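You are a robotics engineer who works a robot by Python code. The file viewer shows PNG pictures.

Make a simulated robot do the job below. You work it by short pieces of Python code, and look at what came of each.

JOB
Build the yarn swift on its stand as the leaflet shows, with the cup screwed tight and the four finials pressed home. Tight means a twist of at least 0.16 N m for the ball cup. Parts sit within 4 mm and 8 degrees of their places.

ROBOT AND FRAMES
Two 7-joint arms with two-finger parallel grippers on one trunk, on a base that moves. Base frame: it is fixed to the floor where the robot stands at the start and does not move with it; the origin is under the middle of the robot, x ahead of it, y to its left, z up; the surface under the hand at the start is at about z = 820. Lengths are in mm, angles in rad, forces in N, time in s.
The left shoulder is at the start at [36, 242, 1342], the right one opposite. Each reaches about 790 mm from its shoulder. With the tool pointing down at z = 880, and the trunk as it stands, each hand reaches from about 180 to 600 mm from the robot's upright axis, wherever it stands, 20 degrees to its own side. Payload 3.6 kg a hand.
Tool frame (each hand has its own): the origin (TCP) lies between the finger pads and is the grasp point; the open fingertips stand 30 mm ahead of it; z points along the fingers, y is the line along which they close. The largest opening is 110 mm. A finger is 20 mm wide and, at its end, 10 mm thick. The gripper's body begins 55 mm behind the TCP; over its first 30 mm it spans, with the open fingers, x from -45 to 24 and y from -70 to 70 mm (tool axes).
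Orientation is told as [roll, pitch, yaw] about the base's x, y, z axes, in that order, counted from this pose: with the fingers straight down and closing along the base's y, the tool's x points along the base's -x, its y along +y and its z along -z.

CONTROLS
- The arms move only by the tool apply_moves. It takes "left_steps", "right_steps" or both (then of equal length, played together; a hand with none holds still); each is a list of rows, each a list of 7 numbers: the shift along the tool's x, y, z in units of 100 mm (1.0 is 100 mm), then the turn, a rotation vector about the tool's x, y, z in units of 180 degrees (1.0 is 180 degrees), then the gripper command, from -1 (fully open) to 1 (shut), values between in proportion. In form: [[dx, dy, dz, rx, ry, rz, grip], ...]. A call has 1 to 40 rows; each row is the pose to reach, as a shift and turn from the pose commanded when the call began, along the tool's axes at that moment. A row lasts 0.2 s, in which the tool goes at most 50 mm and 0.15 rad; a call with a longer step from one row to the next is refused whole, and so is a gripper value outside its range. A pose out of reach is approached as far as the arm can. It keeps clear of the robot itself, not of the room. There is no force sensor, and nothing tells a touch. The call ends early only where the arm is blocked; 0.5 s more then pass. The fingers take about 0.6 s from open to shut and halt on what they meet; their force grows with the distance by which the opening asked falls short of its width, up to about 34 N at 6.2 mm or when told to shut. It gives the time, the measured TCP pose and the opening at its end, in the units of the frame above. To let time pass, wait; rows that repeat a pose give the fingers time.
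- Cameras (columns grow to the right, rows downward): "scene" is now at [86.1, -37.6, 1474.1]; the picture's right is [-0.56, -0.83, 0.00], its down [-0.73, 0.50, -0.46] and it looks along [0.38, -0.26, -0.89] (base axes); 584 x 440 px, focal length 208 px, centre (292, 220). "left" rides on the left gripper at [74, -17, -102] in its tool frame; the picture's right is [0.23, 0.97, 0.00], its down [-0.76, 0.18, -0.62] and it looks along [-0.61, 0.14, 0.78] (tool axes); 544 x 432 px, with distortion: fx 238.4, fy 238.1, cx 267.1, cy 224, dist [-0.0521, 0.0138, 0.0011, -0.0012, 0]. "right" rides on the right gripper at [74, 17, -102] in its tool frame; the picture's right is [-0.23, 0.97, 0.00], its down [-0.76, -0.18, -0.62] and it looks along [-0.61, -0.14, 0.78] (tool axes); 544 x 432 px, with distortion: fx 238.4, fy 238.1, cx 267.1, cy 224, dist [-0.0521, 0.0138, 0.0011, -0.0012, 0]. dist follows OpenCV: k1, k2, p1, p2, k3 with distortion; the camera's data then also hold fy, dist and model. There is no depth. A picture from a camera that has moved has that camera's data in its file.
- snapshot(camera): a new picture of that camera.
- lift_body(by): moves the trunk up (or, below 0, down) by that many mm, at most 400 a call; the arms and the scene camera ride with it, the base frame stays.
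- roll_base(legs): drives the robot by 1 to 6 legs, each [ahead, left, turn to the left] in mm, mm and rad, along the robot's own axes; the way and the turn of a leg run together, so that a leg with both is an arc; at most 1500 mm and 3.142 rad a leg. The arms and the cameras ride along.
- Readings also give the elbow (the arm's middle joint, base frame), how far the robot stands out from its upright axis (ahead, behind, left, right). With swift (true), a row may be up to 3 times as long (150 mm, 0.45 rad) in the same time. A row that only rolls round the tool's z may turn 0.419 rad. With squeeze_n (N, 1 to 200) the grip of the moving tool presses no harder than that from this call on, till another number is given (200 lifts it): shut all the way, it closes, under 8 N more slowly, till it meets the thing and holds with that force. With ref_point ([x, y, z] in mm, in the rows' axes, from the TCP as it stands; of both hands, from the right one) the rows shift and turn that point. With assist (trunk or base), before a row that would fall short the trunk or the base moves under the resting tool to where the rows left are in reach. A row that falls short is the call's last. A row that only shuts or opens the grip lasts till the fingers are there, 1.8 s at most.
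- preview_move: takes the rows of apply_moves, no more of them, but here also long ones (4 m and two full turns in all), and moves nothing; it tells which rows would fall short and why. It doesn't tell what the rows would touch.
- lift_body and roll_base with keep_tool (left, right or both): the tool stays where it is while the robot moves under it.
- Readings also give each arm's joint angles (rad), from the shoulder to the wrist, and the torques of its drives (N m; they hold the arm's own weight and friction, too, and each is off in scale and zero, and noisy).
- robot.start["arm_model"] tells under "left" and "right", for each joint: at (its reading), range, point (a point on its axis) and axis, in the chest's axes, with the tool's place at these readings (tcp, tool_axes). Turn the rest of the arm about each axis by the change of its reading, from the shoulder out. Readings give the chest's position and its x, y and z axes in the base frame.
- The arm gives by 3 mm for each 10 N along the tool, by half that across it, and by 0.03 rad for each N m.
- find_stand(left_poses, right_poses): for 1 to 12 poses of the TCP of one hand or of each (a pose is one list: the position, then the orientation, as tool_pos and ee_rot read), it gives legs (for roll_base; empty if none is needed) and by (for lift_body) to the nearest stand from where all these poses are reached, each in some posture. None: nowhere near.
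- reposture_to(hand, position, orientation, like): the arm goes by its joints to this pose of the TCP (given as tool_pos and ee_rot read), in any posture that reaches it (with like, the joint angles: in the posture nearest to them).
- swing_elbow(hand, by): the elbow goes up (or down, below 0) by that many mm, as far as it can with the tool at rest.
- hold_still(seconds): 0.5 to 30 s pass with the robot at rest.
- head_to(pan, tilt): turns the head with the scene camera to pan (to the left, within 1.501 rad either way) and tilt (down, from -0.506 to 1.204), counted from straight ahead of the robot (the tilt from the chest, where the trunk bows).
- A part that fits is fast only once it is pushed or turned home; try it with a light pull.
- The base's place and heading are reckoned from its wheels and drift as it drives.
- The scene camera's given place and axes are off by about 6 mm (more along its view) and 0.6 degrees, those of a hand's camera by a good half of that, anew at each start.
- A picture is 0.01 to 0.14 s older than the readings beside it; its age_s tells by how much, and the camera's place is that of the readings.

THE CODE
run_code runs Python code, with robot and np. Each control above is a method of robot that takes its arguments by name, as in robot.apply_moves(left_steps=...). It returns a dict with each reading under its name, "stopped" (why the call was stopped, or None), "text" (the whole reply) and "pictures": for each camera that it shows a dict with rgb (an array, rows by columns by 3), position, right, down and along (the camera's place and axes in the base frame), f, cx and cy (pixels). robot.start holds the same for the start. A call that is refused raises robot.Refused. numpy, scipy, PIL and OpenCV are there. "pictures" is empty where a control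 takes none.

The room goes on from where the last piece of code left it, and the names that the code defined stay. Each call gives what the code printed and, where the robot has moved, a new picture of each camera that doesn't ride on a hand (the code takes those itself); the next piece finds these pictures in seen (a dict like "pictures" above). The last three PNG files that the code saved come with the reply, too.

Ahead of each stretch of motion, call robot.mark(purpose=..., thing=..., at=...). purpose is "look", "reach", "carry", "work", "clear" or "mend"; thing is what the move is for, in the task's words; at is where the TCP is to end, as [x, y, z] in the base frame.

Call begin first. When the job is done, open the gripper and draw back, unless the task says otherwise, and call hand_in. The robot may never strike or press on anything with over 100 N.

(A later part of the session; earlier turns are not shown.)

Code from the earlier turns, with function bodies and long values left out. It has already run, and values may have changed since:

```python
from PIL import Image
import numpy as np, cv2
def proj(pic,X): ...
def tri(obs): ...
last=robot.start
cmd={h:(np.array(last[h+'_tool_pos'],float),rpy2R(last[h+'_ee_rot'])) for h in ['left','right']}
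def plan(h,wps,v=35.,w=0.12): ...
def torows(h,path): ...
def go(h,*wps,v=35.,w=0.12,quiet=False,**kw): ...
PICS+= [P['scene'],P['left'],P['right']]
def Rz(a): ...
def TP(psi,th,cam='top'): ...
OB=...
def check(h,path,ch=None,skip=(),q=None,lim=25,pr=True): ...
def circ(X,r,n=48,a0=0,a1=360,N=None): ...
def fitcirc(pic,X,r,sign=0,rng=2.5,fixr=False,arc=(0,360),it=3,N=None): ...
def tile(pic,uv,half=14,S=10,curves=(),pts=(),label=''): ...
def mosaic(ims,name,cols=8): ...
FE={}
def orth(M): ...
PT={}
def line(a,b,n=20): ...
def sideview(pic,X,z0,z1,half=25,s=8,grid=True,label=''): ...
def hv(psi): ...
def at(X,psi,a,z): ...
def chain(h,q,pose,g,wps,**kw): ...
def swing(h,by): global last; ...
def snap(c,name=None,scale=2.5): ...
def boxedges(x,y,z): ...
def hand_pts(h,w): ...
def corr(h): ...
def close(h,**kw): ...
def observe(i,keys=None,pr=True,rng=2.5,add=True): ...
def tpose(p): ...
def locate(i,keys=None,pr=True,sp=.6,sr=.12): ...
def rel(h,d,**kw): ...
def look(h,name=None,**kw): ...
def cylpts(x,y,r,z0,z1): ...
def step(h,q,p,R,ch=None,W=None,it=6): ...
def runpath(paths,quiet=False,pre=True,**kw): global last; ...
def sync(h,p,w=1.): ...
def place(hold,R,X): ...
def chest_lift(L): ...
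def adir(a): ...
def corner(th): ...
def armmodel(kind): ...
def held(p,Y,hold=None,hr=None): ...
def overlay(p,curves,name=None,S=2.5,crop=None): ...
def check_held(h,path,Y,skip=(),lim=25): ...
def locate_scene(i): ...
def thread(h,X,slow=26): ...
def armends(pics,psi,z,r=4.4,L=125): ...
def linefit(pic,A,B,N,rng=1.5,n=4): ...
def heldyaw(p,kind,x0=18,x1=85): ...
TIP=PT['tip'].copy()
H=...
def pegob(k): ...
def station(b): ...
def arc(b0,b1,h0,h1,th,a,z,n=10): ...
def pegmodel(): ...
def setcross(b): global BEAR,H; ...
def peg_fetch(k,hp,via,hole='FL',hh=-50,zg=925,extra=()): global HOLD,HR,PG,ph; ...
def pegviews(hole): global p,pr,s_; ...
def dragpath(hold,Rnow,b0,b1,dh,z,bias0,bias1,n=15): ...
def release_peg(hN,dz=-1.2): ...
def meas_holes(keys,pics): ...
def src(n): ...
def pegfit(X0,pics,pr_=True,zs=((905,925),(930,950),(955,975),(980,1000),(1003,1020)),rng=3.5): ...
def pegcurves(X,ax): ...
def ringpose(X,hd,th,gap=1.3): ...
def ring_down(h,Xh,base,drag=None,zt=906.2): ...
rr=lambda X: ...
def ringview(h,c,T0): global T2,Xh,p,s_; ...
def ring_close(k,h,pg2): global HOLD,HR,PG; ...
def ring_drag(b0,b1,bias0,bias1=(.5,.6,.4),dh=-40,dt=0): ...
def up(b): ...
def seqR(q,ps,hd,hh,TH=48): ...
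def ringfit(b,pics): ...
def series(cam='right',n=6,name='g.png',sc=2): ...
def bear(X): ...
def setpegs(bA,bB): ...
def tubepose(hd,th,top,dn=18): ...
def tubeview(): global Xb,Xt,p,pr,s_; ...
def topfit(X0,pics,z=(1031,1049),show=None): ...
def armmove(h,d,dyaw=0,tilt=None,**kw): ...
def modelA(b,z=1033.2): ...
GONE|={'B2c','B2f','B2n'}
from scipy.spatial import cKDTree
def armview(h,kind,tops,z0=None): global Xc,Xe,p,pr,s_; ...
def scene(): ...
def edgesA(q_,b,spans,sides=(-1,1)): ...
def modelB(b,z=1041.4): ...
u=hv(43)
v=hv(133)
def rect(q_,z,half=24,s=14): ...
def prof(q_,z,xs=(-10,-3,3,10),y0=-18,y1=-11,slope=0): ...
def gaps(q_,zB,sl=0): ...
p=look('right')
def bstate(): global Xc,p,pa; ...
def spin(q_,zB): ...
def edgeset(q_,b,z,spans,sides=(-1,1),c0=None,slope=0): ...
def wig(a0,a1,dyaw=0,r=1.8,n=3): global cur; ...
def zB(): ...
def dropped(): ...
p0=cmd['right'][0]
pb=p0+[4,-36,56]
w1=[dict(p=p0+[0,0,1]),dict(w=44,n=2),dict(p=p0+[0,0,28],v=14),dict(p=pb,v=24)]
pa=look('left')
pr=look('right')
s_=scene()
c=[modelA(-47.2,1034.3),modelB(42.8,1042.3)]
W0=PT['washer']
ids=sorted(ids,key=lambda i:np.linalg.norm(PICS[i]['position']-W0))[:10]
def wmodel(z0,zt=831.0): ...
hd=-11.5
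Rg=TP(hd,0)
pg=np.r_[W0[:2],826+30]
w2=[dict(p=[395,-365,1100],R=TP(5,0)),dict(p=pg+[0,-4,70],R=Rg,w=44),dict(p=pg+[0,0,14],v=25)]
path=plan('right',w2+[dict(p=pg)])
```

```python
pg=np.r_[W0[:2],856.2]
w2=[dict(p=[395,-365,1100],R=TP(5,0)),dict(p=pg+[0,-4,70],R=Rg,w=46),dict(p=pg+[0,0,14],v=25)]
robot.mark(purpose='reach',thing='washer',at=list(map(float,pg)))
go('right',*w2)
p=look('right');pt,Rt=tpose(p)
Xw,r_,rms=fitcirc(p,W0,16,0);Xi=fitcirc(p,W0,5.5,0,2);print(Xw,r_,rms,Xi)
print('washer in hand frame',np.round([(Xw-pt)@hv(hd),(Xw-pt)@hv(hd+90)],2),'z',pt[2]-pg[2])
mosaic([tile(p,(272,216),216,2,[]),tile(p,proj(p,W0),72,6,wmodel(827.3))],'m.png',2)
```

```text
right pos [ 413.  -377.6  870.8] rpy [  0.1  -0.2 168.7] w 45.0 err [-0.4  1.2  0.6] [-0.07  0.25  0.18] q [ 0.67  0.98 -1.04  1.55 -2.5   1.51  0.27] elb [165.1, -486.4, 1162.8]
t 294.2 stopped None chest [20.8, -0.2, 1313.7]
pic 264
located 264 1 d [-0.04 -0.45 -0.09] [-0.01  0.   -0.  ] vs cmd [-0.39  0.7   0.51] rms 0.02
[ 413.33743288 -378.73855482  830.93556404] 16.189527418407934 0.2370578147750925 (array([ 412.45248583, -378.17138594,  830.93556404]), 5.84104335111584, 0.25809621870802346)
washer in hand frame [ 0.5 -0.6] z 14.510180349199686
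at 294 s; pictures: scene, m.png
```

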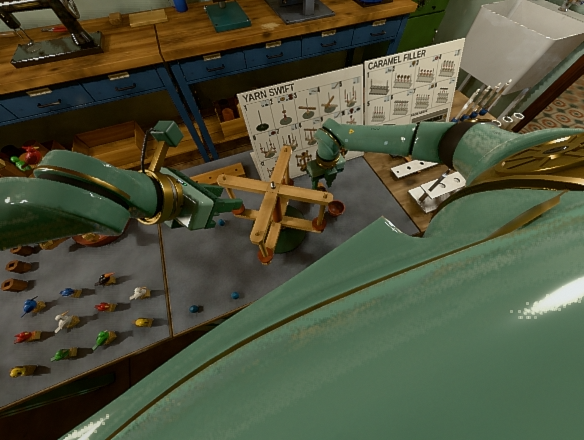

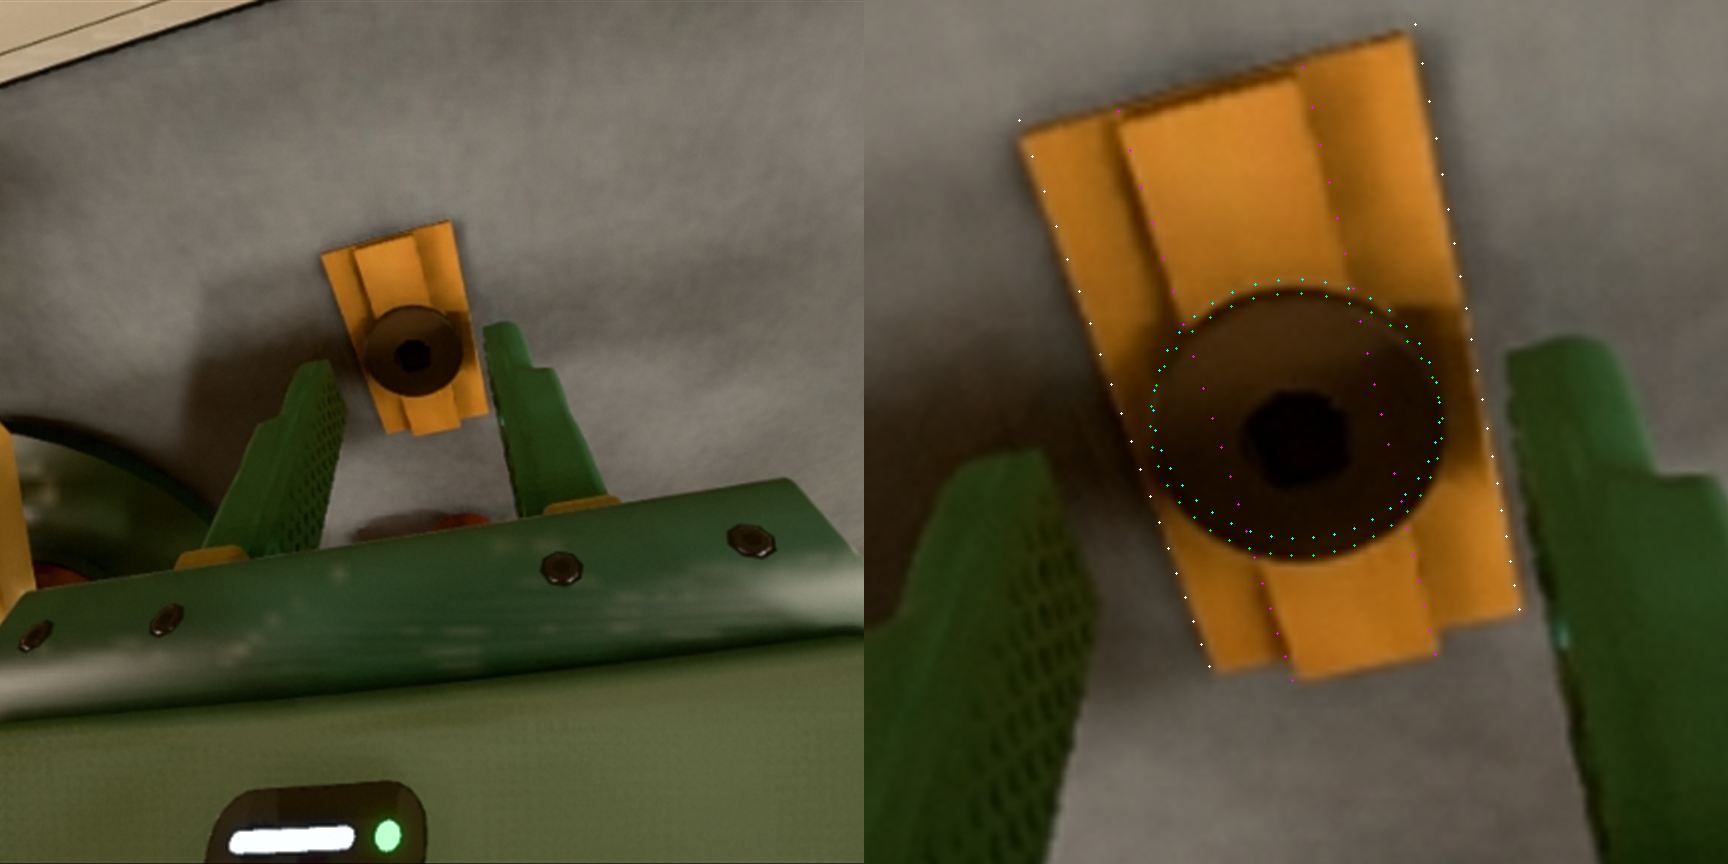

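```python
pg2=pg+hv(hd)*.4+hv(hd+90)*-.6+[0,0,-.2]
go('right',dict(p=pg2,v=6),quiet=True);close('right')
PG=look('right');pt,Rt=tpose(PG);GONE.add('washer')
Xw,r_,rms=fitcirc(PG,W0,16,0);print(Xw,r_,rms,'tip z',pt[2]-30)
HOLD=Rt.T@(Xw-pt);HR=orth(Rt+2*cmd['right'][1]).T;print(HOLD)
assert 28<last['right_grip_width']<33
wm=np.concatenate([circ([0,0,0],16,48)[0],circ([0,0,0],5.5,24)[0]])
hh=15;Rh=Rz(hh-hd)@cmd['right'][1];bias=np.array([-.2,.4,1.9]);TIP2=TIP+u*.5
ph=place(HOLD,Rh,TIP2+[0,0,4+4])-bias
robot.mark(purpose='carry',thing='washer',at=list(map(float,place(HOLD,Rh,np.r_[TIP[:2],1047]))))
go('right',dict(p=pg2+[0,0,22],v=11))
p=look('right');Xh=held(p,[0,0,0]);f_=fitcirc(p,Xh,16,0);print(f_[0]-Xh,f_[1:])
mosaic([tile(PG,proj(PG,Xw),60,6,[held(PG,wm)]),tile(p,proj(p,Xh),60,6,[held(p,wm)])],'m.png',2)
w3=[dict(p=[402,-372,1060]),dict(p=[388,-310,1112],R=Rz(12)@cmd['right'][1]),dict(p=ph+[0,-8,12],R=Rh,v=30),dict(p=ph,v=7)]
path=plan('right',w3);check('right',path,lim=35,skip=('table',));print(robot.preview_move(right_steps=torows('right',path+[(ph-[0,0,25],Rh,1)]))['text'][:300])
L_=np.concatenate([v_@cmd['left'][1].T+cmd['left'][0] for v_ in hand_pts('left',42).values()]);kt=cKDTree(L_)
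print('to left hand',min(kt.query(np.concatenate([v_ for v_ in hand_pts('right',44).values()])@R.T+P)[0].min() for P,R,g in path+[(ph-[0,0,25],Rh,1)]))
```

```text
right pos [ 412.4 -377.5  857.6] rpy [  0.1  -0.2 168.7] w 30.9 err [-1.2  1.9  1.6] [-0.07  0.25  0.18] q [ 0.65  0.96 -1.04  1.51 -2.5   1.47  0.26] elb [167.5, -481.5, 1156.4]
t 296.2 stopped None chest [21.2, -0.5, 1313.9]
pic 265
located 265 1 d [ 0.84 -1.17 -0.75] [-0.02 -0.02 -0.  ] vs cmd [-0.38  0.75  0.85] rms 0.08
[ 413.30281263 -378.69454604  830.93556404] 16.31972552476677 0.19538917070628228 tip z 826.8462410686097
[ 0.16393022 -0.04628844 25.91021213]
right pos [ 411.7 -378.2  879.2] rpy [  0.1  -0.2 168.7] w 30.9 err [-1.9  1.2  1.2] [-0.07  0.25  0.18] q [ 0.68  1.   -1.04  1.58 -2.5   1.52  0.27] elb [161.6, -492.2, 1163.5]
t 297.0 stopped None chest [21.2, -0.4, 1313.9]
pic 266
located 266 0 d [0. 0. 0.] [0. 0. 0.] vs cmd [-1.92  1.22  1.2 ] rms None
[-0.00110277  0.03444632  0.        ] (16.3498963266189, 0.3005649376919976)
  rows 17 ikerr 0.0 margin [1.6  1.19 1.2  0.37 0.39 0.72 2.65] min|j6| 1.57 qend [ 1.37  0.78 -1.37  2.13 -2.42  2.07  0.36] elbow [ 275. -442. 1256.]
  clear: [(('fing', 'spindle'), 1, 16), (('fing', 'UA'), 21, 16), (('fing', 'UB'), 21, 16)]
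every row is in reach
to left hand 32.10437123615875
at 297 s; pictures: scene, m.png
```

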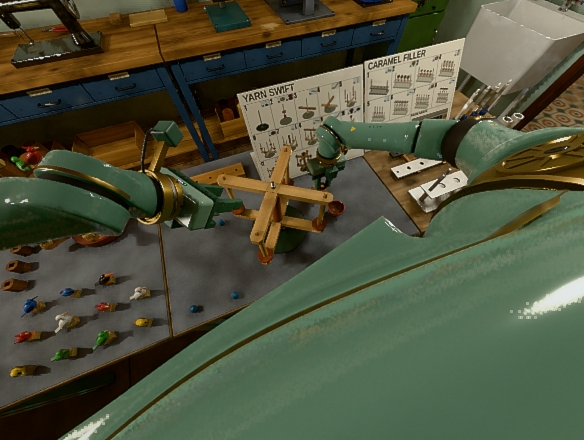

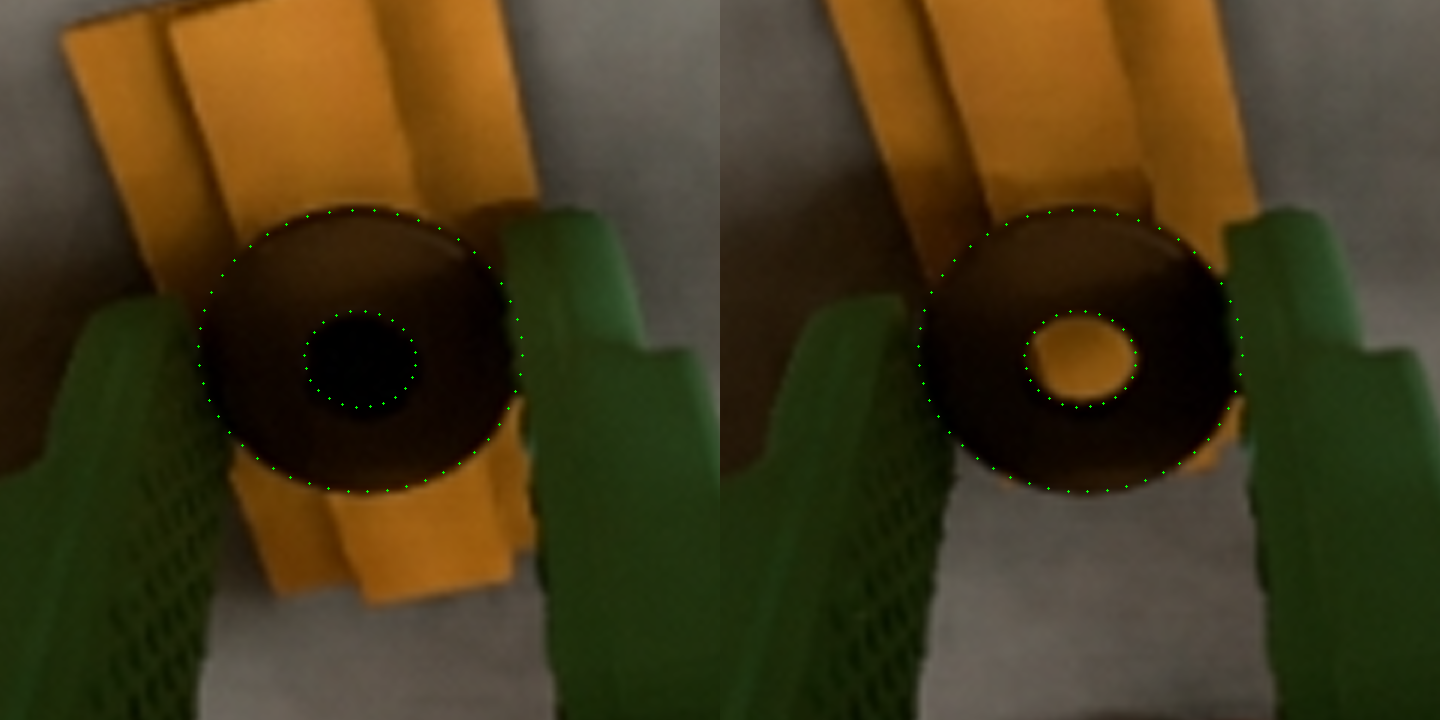

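```python
go('right',*w3)
def washview():
    global p,pa,s_,Xh
    p=look('right');pa=look('left');s_=scene();Xh=held(p,[0,0,0]);print('washer-tip',np.round(Xh-TIP,2))
    Tl=fitcirc(pa,TIP,3,0,3);Tr=fitcirc(p,TIP,3,0,3);print('tip left',np.round(Tl[0]-TIP,2),Tl[1:],'tip right',np.round(Tr[0]-TIP,2),Tr[1:])
    f_=fitcirc(pa,Xh,16,0,3);print('washer in left view - model',np.round(f_[0]-Xh,2),f_[1:])
    c=[held(p,wm),np.r_[circ(TIP,3,16)[0],circ(TIP-[0,0,14.3],4.8,20)[0],circ(np.r_[TIP[:2],1042.3],5.5,20)[0]]]
    mosaic([tile(p,proj(p,Xh),40,8,c),tile(pa,proj(pa,TIP),40,8,c),tile(s_,proj(s_,TIP),20,16,c)],'m.png',3)
washview()
```

```text
right pos [ 373.5 -171.7 1094.1] rpy [  -0.6   -0.1 -164.8] w 30.9 err [-0.6  0.   0.3] [0.54 0.2  0.16] q [ 1.25  0.77 -1.22  2.14 -2.54  2.22  0.26] elb [270.9, -439.2, 1230.0]
t 300.8 stopped None chest [22.6, 0.8, 1312.3]
pic 267
located 267 0 d [0. 0. 0.] [0. 0. 0.] vs cmd [-0.59  0.01  0.27] rms None
pic 268
located 268 4 d [-0.24  0.34 -0.28] [0.08 0.11 0.06] vs cmd [0.86 0.14 1.12] rms 0.06
pic 269
scene 269 4 [-0.4 -0.   0.5]
washer-tip [-0.12  0.19  6.37]
tip left [ 1.87 -0.81  0.  ] (2.974482797515348, 0.33307689072762414) tip right [0.13 0.66 0.  ] (2.4116350324586393, 0.29748808440770125)
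washer in left view - model [-2.09 -0.5   0.  ] (17.767938819808407, 0.4269371653882768)
at 301 s; pictures: scene, m.png
```

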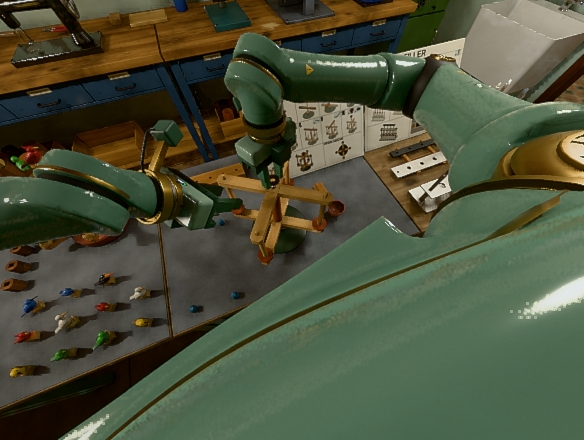

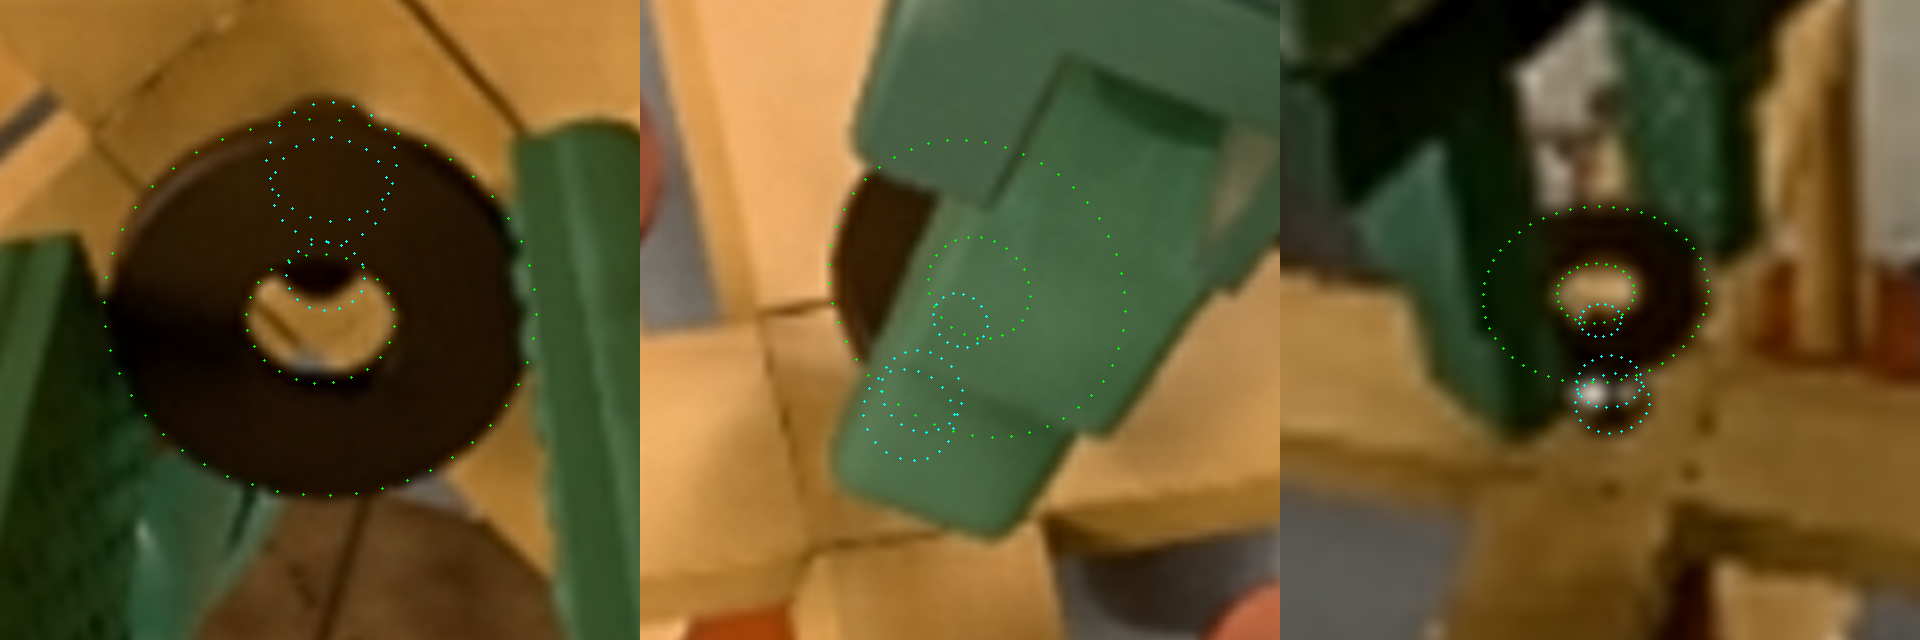

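```python
go('right',rel('right',[.7,.3,-2]),rel('right',[.7,.3,-16.5],v=5));washview()
```

```text
right pos [ 373.7 -172.2 1078.9] rpy [  -0.6   -0.1 -164.8] w 30.9 err [-1.1 -0.8  1.6] [0.54 0.2  0.16] q [ 1.22  0.76 -1.24  2.13 -2.56  2.18  0.26] elb [268.5, -438.7, 1221.9]
t 302.0 stopped None chest [22.7, 1.0, 1312.3]
pic 270
located 270 0 d [0. 0. 0.] [0. 0. 0.] vs cmd [-1.09 -0.79  1.57] rms None
pic 271
located 271 4 d [-0.24  0.24 -0.3 ] [0.06 0.12 0.04] vs cmd [0.96 0.24 1.  ] rms 0.04
pic 272
scene 272 3 [-0.1 -0.1  0.2]
washer-tip [ 0.08 -0.31 -8.83]
tip left [1.35 2.12 0.  ] (3.61237863748634, 0.2428588144360091) tip right [ 0.8  -0.39  0.  ] (3.775964656736836, 0.20517854711551786)
washer in left view - model [-1.1   1.37  0.  ] (17.195834694730365, 0.4629513021162594)
at 302 s; pictures: scene, m.png
```

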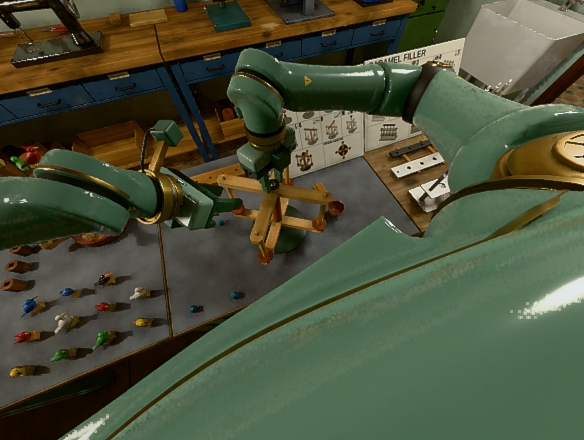

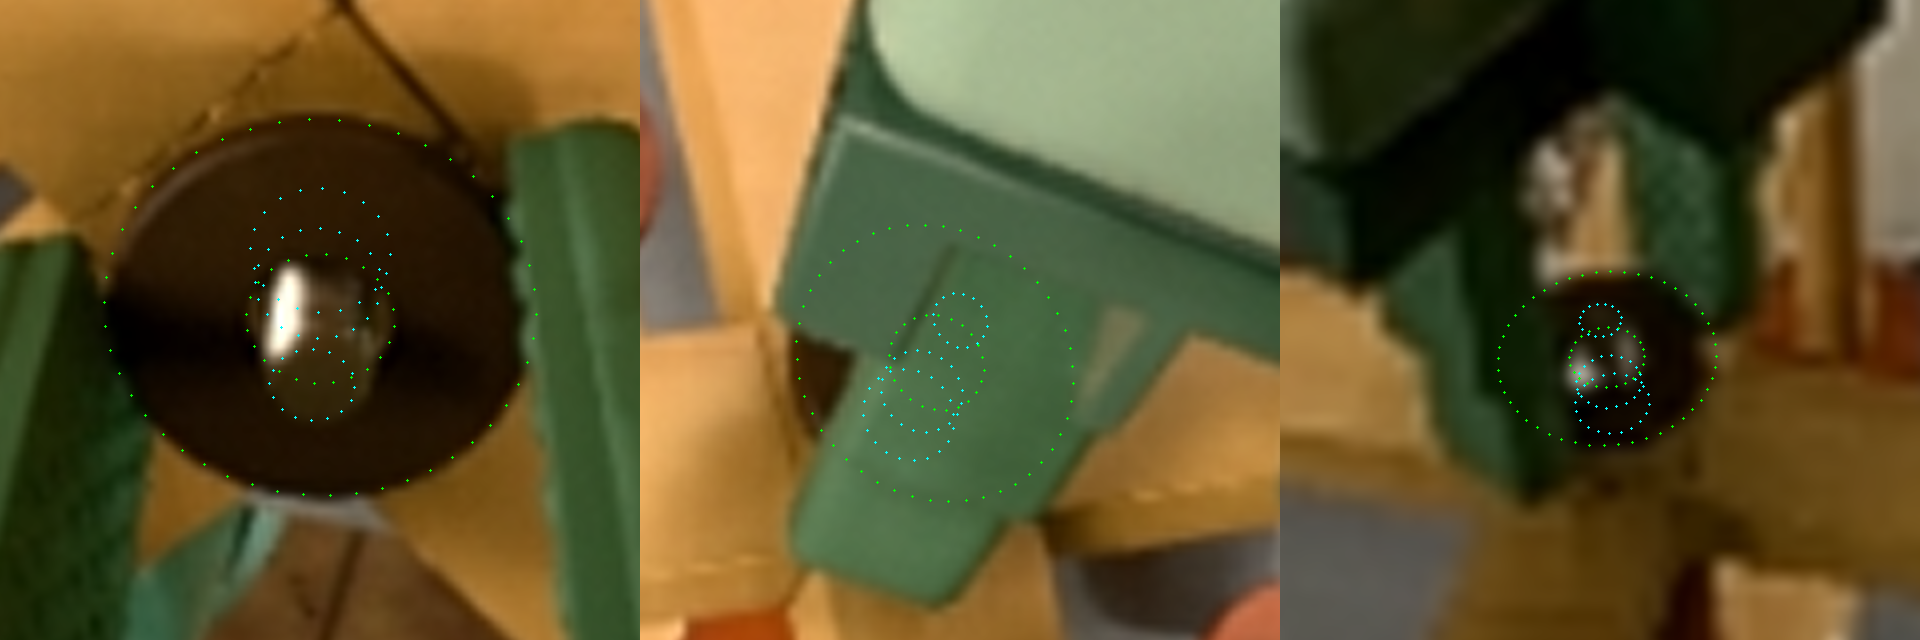

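```python
go('right',rel('right',[.1,-.1,-5.8],v=2));washview();print(fitcirc(p,Xh,16,0))
```

```text
right pos [ 373.9 -171.1 1073.5] rpy [  -0.5    0.1 -164.7] w 30.9 err [-1.   0.4  2. ] [0.51 0.08 0.27] q [ 1.2   0.77 -1.24  2.13 -2.57  2.16  0.27] elb [264.1, -437.7, 1222.5]
t 302.8 stopped None chest [22.7, 1.0, 1312.3]
pic 273
located 273 0 d [0. 0. 0.] [0. 0. 0.] vs cmd [-0.99  0.41  1.97] rms None
pic 274
located 274 4 d [-0.24  0.25 -0.28] [0.06 0.11 0.04] vs cmd [0.96 0.25 1.02] rms 0.06
pic 275
scene 275 3 [-0.1 -0.1  0.2]
washer-tip [  0.34   0.78 -14.23]
tip left [0.23 1.38 0.  ] (3.3279773767082763, 0.232920465436571) tip right [-0.31  0.62  0.  ] (3.0208777383333474, 0.26093802897067686)
washer in left view - model [-0.1 -1.8  0. ] (18.276588929163257, 0.6126062769567786)
(array([ 373.99334185, -170.53212648, 1047.59143071]), 16.280513409078434, 0.2869410438043884)
at 303 s; pictures: scene, m.png
```

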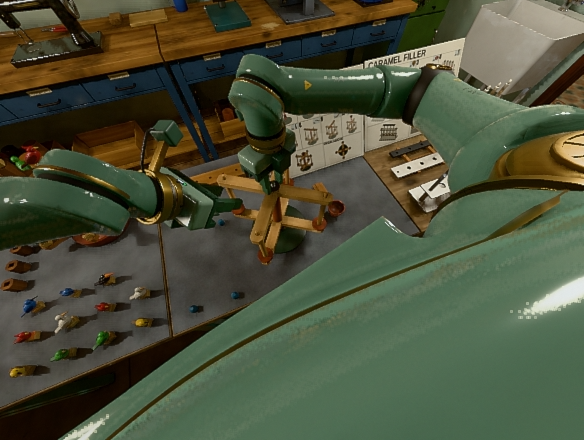

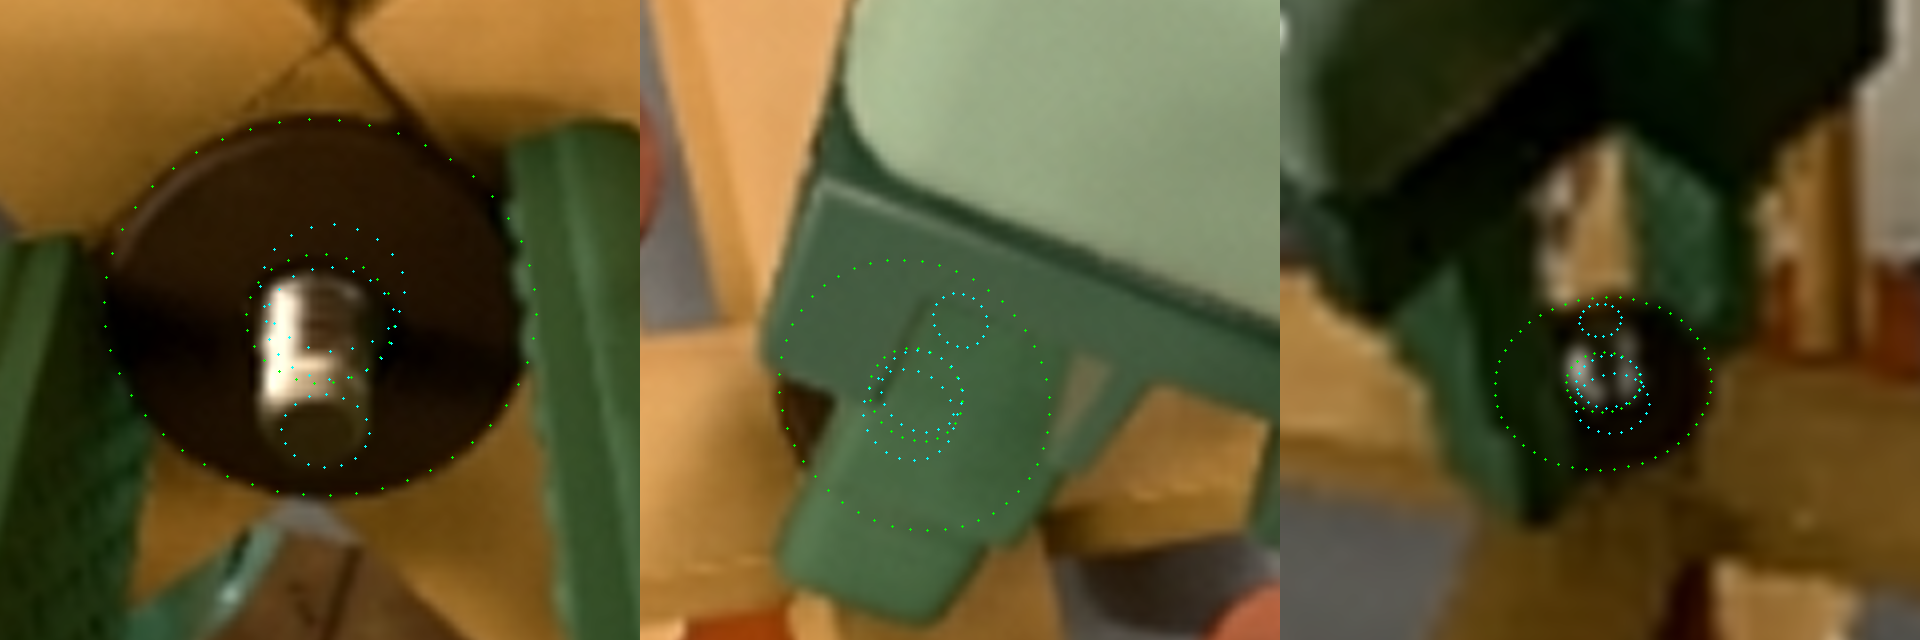

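```python
p0=cmd['right'][0];pb=p0+[-6,-30,48]
w1=[dict(w=46,n=2),dict(p=p0+[0,0,28],v=14),dict(p=pb,v=24)]
robot.mark(purpose='clear',thing='washer',at=list(map(float,pb)))
go('right',*w1)
print({k:v_ for k,v_ in last.items() if 'allow' in k})
pa=look('left');pr=look('right');s_=scene()
ob=[]
for q_ in (pa,pr):
    X,r2,rms=fitcirc(q_,np.r_[TIP[:2],1044.5],16,1,3);print(np.round(X,2),r2,rms);ob.append((q_,proj(q_,X)))
print(tri(ob))
c=[circ(np.r_[TIP[:2],1046.3],16)[0],circ(np.r_[TIP[:2],1042.3],16)[0],circ(TIP,3,16)[0]]
mosaic([tile(pa,proj(pa,TIP-[0,0,12]),40,8,c),tile(pr,proj(pr,TIP-[0,0,12]),40,8,c),tile(s_,proj(s_,TIP-[0,0,12]),20,16,c)],'m.png',3)
C0=PT['cup'].copy()
ids=[i for i,q_ in enumerate(PICS) if 'hand' in q_ and 20<proj(q_,C0)[0]<524 and 20<proj(q_,C0)[1]<240 and (C0-q_['position'])@q_['along']>50]
el=lambda i:np.degrees(np.arctan2((PICS[i]['position']-C0)[2],np.linalg.norm((PICS[i]['position']-C0)[:2])))
ids=sorted(ids,key=el)[:8]+[163];print([(i,round(el(i)),round(np.linalg.norm(PICS[i]['position']-C0))) for i in ids])
Image.fromarray(np.concatenate([sideview(PICS[i],C0,800,890,38,5,label=str(i)) for i in ids[:5]],1)).save('t.png')
```

```text
right pos [ 368.9 -201.3 1121.2] rpy [  -0.3   -0.2 -164.8] w 45.7 err [0.  0.2 1.7] [0.29 0.26 0.16] q [ 1.31  0.86 -1.2   2.18 -2.47  2.24  0.2 ] elb [255.5, -462.6, 1253.2]
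t 304.7 stopped None chest [22.6, 1.1, 1312.3]
{"right joints allow a turn about the tool's z of": [3.142, -3.491]}
pic 276
located 276 4 d [-0.26  0.09 -0.33] [-0.01  0.13  0.04] vs cmd [0.94 0.19 0.97] rms 0.1
pic 277
located 277 0 d [0. 0. 0.] [0. 0. 0.] vs cmd [0.01 0.21 1.67] rms None
pic 278
scene 278 4 [-0.4 -0.1  0.5]
[ 374.81 -171.14 1044.5 ] 16.307931972771872 0.19321078133107042
[ 375.29 -171.38 1044.5 ] 16.09260375374263 0.15040158962631062
(array([ 374.95413227, -171.35810914, 1044.01713317]), [array([-0.2, -0. ]), array([0.1, 0.2])])
[(8, 29, 493), (23, 30, 289), (21, 31, 273), (51, 32, 525), (41, 32, 525), (55, 32, 525), (53, 32, 525), (57, 32, 525), (163, 57, 140)]
at 305 s; pictures: scene, m.png, t.png
```

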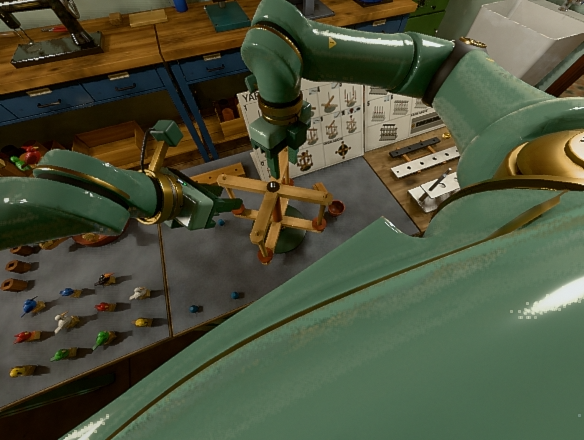

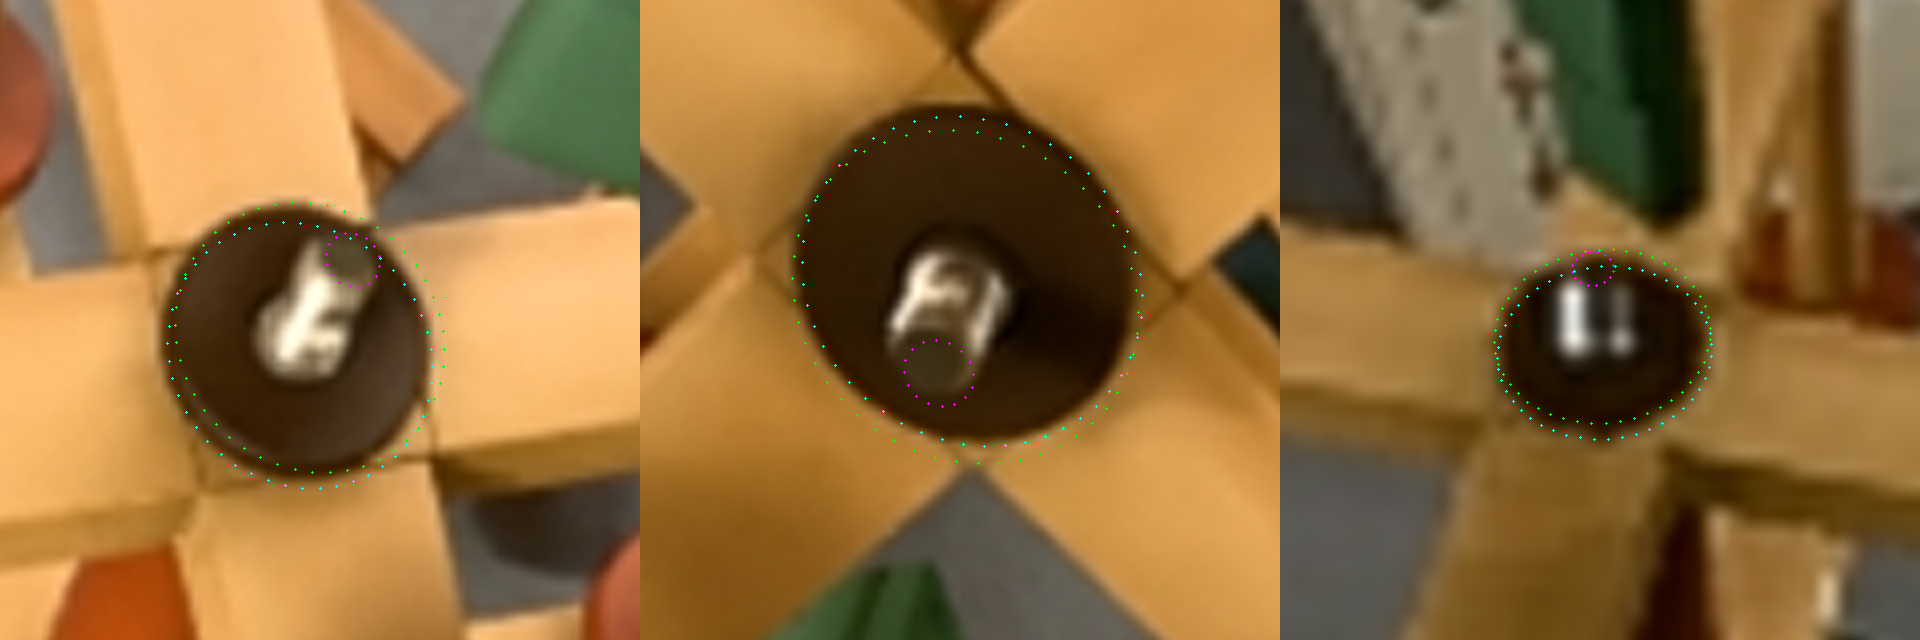

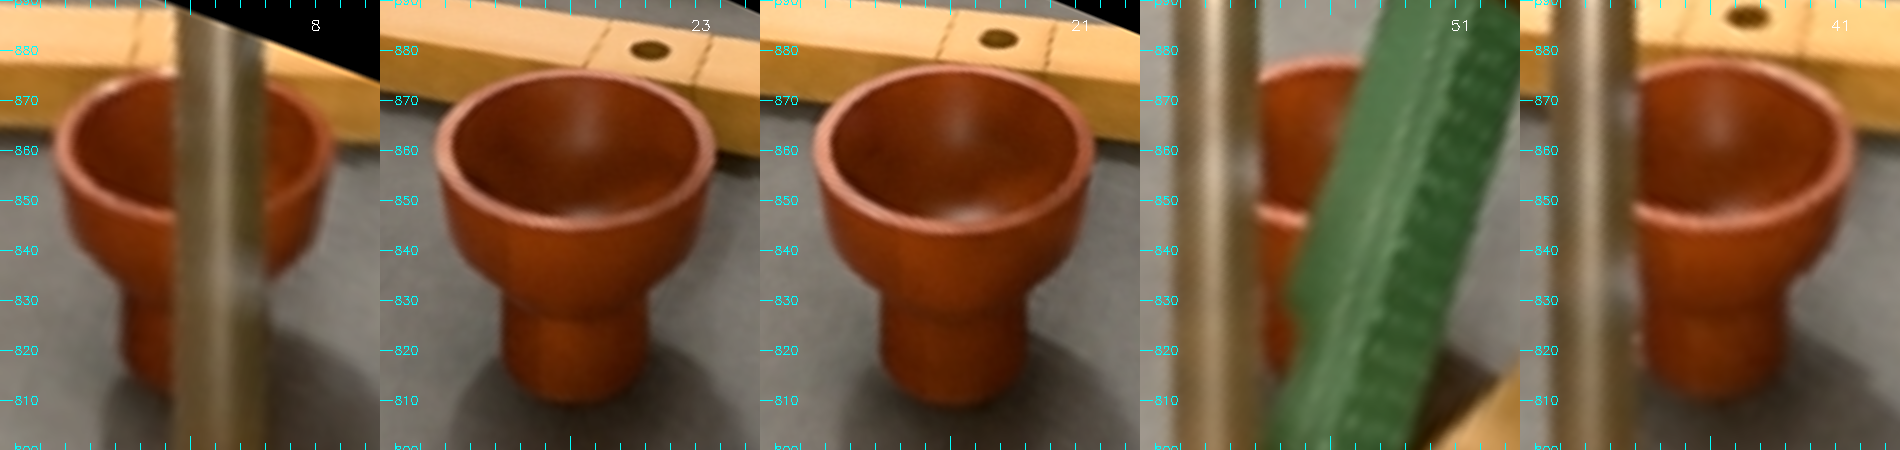

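```python
import inspect
from PIL import Image
s=scene();l=look('left');r=look('right')
for nm,p in (('s',s),('l',l),('r',r)):
    im=Image.fromarray(p['rgb']);im=im.resize((im.width*2,im.height*2),Image.LANCZOS);im.save(f'now_{nm}.png')
for k,o in OB.items(): print(k,o)
print({k:v for k,v in last.items() if k not in('pictures','text')})
```

```text
pic 279
scene 279 4 [-0.4 -0.1  0.5]
pic 280
located 280 4 d [-0.26  0.08 -0.31] [-0.    0.13  0.03] vs cmd [0.94 0.18 0.99] rms 0.09
pic 281
located 281 0 d [0. 0. 0.] [0. 0. 0.] vs cmd [0.01 0.21 1.67] rms None
spindle ('cyl', 373.5170829341539, -171.16120729930762, 5, 819.8, 1062.4)
standbase ('cyl', 373.7150040606037, -170.76308069089993, 90, 819.8, 831)
rack ('cap', array([696. , -18.5]), array([ 664.6, -165.2]), 28.5, 819.8, 840)
fin1 ('cyl', 497.39449195858424, -19.75587304390056, 9.5, 819.8, 840)
fin2 ('cyl', 637.6308122325955, -13.316837866645043, 9.5, 819.8, 840)
fin3 ('cyl', 261.47258948314453, 46.67289636671647, 9.5, 819.8, 840)
fin4 ('cyl', 295, 158, 9.5, 819.8, 840)
cup ('cyl', 312.5, -357, 28, 819.8, 861)
rest ('cap', [390, -378], [435, -387], 20, 818.0, 836)
birds ('cyl', 410, 256, 20, 819.8, 880)
birdtree ('cyl', 700, 310, 165, 819.8, 1150)
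leaflet ('leaf',)
table ('table',)
birds2 ('cap', [340, 400], [500, 350], 60, 819.8, 885)
birds3 ('cyl', 331, 275, 17, 819.8, 860)
spoolS ('cyl', 373.5170829341539, -171.16120729930762, 18, 819.8, 862)
discS ('cyl', 373.5170829341539, -171.16120729930762, 28.6, 861, 869.5)
LA ('cap', array([288.55989138, -79.53213765]), array([ 458.74010862, -262.66786235]), 17, 869, 886)
LB ('cap', array([464.32179638, -85.05567804]), array([ 282.97820362, -257.14432196]), 17, 869, 886)
PNL ('cyl', 288.55989138013524, -79.53213765157764, 8, 885, 1055)
PNR ('cyl', 282.978203623464, -257.14432196171924, 8, 885, 1055)
PFR ('cyl', 458.7401086198647, -262.6678623484223, 8, 885, 1055)
PFL ('cyl', 464.32179637653593, -85.05567803828076, 8, 885, 1055)
RFL ('cyl', 464.32179637653593, -85.05567803828076, 21, 897, 907)
RNL ('cyl', 288.55989138013524, -79.53213765157764, 21, 897, 907)
RNR ('cyl', 282.978203623464, -257.14432196171924, 21, 897, 907)
RFR ('cyl', 458.7401086198647, -262.6678623484223, 21, 897, 907)
tubeS ('cyl', 373.65, -171.1, 14, 885, 1025.6)
UA ('cap', array([288.55989138, -79.53213765]), array([ 458.74010862, -262.66786235]), 17, 1025.6, 1042.5)
UB ('cap', array([464.32179638, -85.05567804]), array([ 282.97820362, -257.14432196]), 17, 1025.6, 1042.5)
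{'stopped': None, 'clock': 304.7, 'left_tool_pos': [353.2, -49.9, 1126.3], 'left_ee_rot': [-0.003, 0.696, 1.919], 'left_grip_width': 41.7, 'left_joint angles': [1.635, 0.449, -1.721, 2.203, 1.318, -1.023, -2.143], 'left_joint torques': [12.51, -0.85, 6.92, 0.81, -0.62, 0.44, 0.1], 'left_elbow': [335.4, 351.9, 1311.1], 'right_tool_pos': [368.9, -201.3, 1121.2], 'right_ee_rot': [-0.006, -0.003, -2.877], 'right_grip_width': 45.7, 'right_joint angles': [1.309, 0.864, -1.197, 2.178, -2.468, 2.241, 0.197], 'right_joint torques': [13.47, 1.46, 5.64, 0.18, 0.11, 0.01, -0.04], 'right_elbow': [255.5, -462.6, 1253.2], "right joints allow a turn about the tool's z of": [3.142, -3.491], 'trunk travel left (down, up)': [-427.0, 337.0], 'robot x, y, heading': [1.6, 0.6, -0.0], 'stands out': [470.0, 270.0, 412.0, 532.0], 'chest position': [22.6, 1.1, 1312.3], 'chest axes': [[0.9983, 0.0001, -0.0586], [-0.0001, 1.0, 0.0], [0.0586, 0.0, 0.9983]], 'head pan, tilt': [-0.595, 1.089]}
at 305 s; pictures: now_s.png, now_l.png, now_r.png
```

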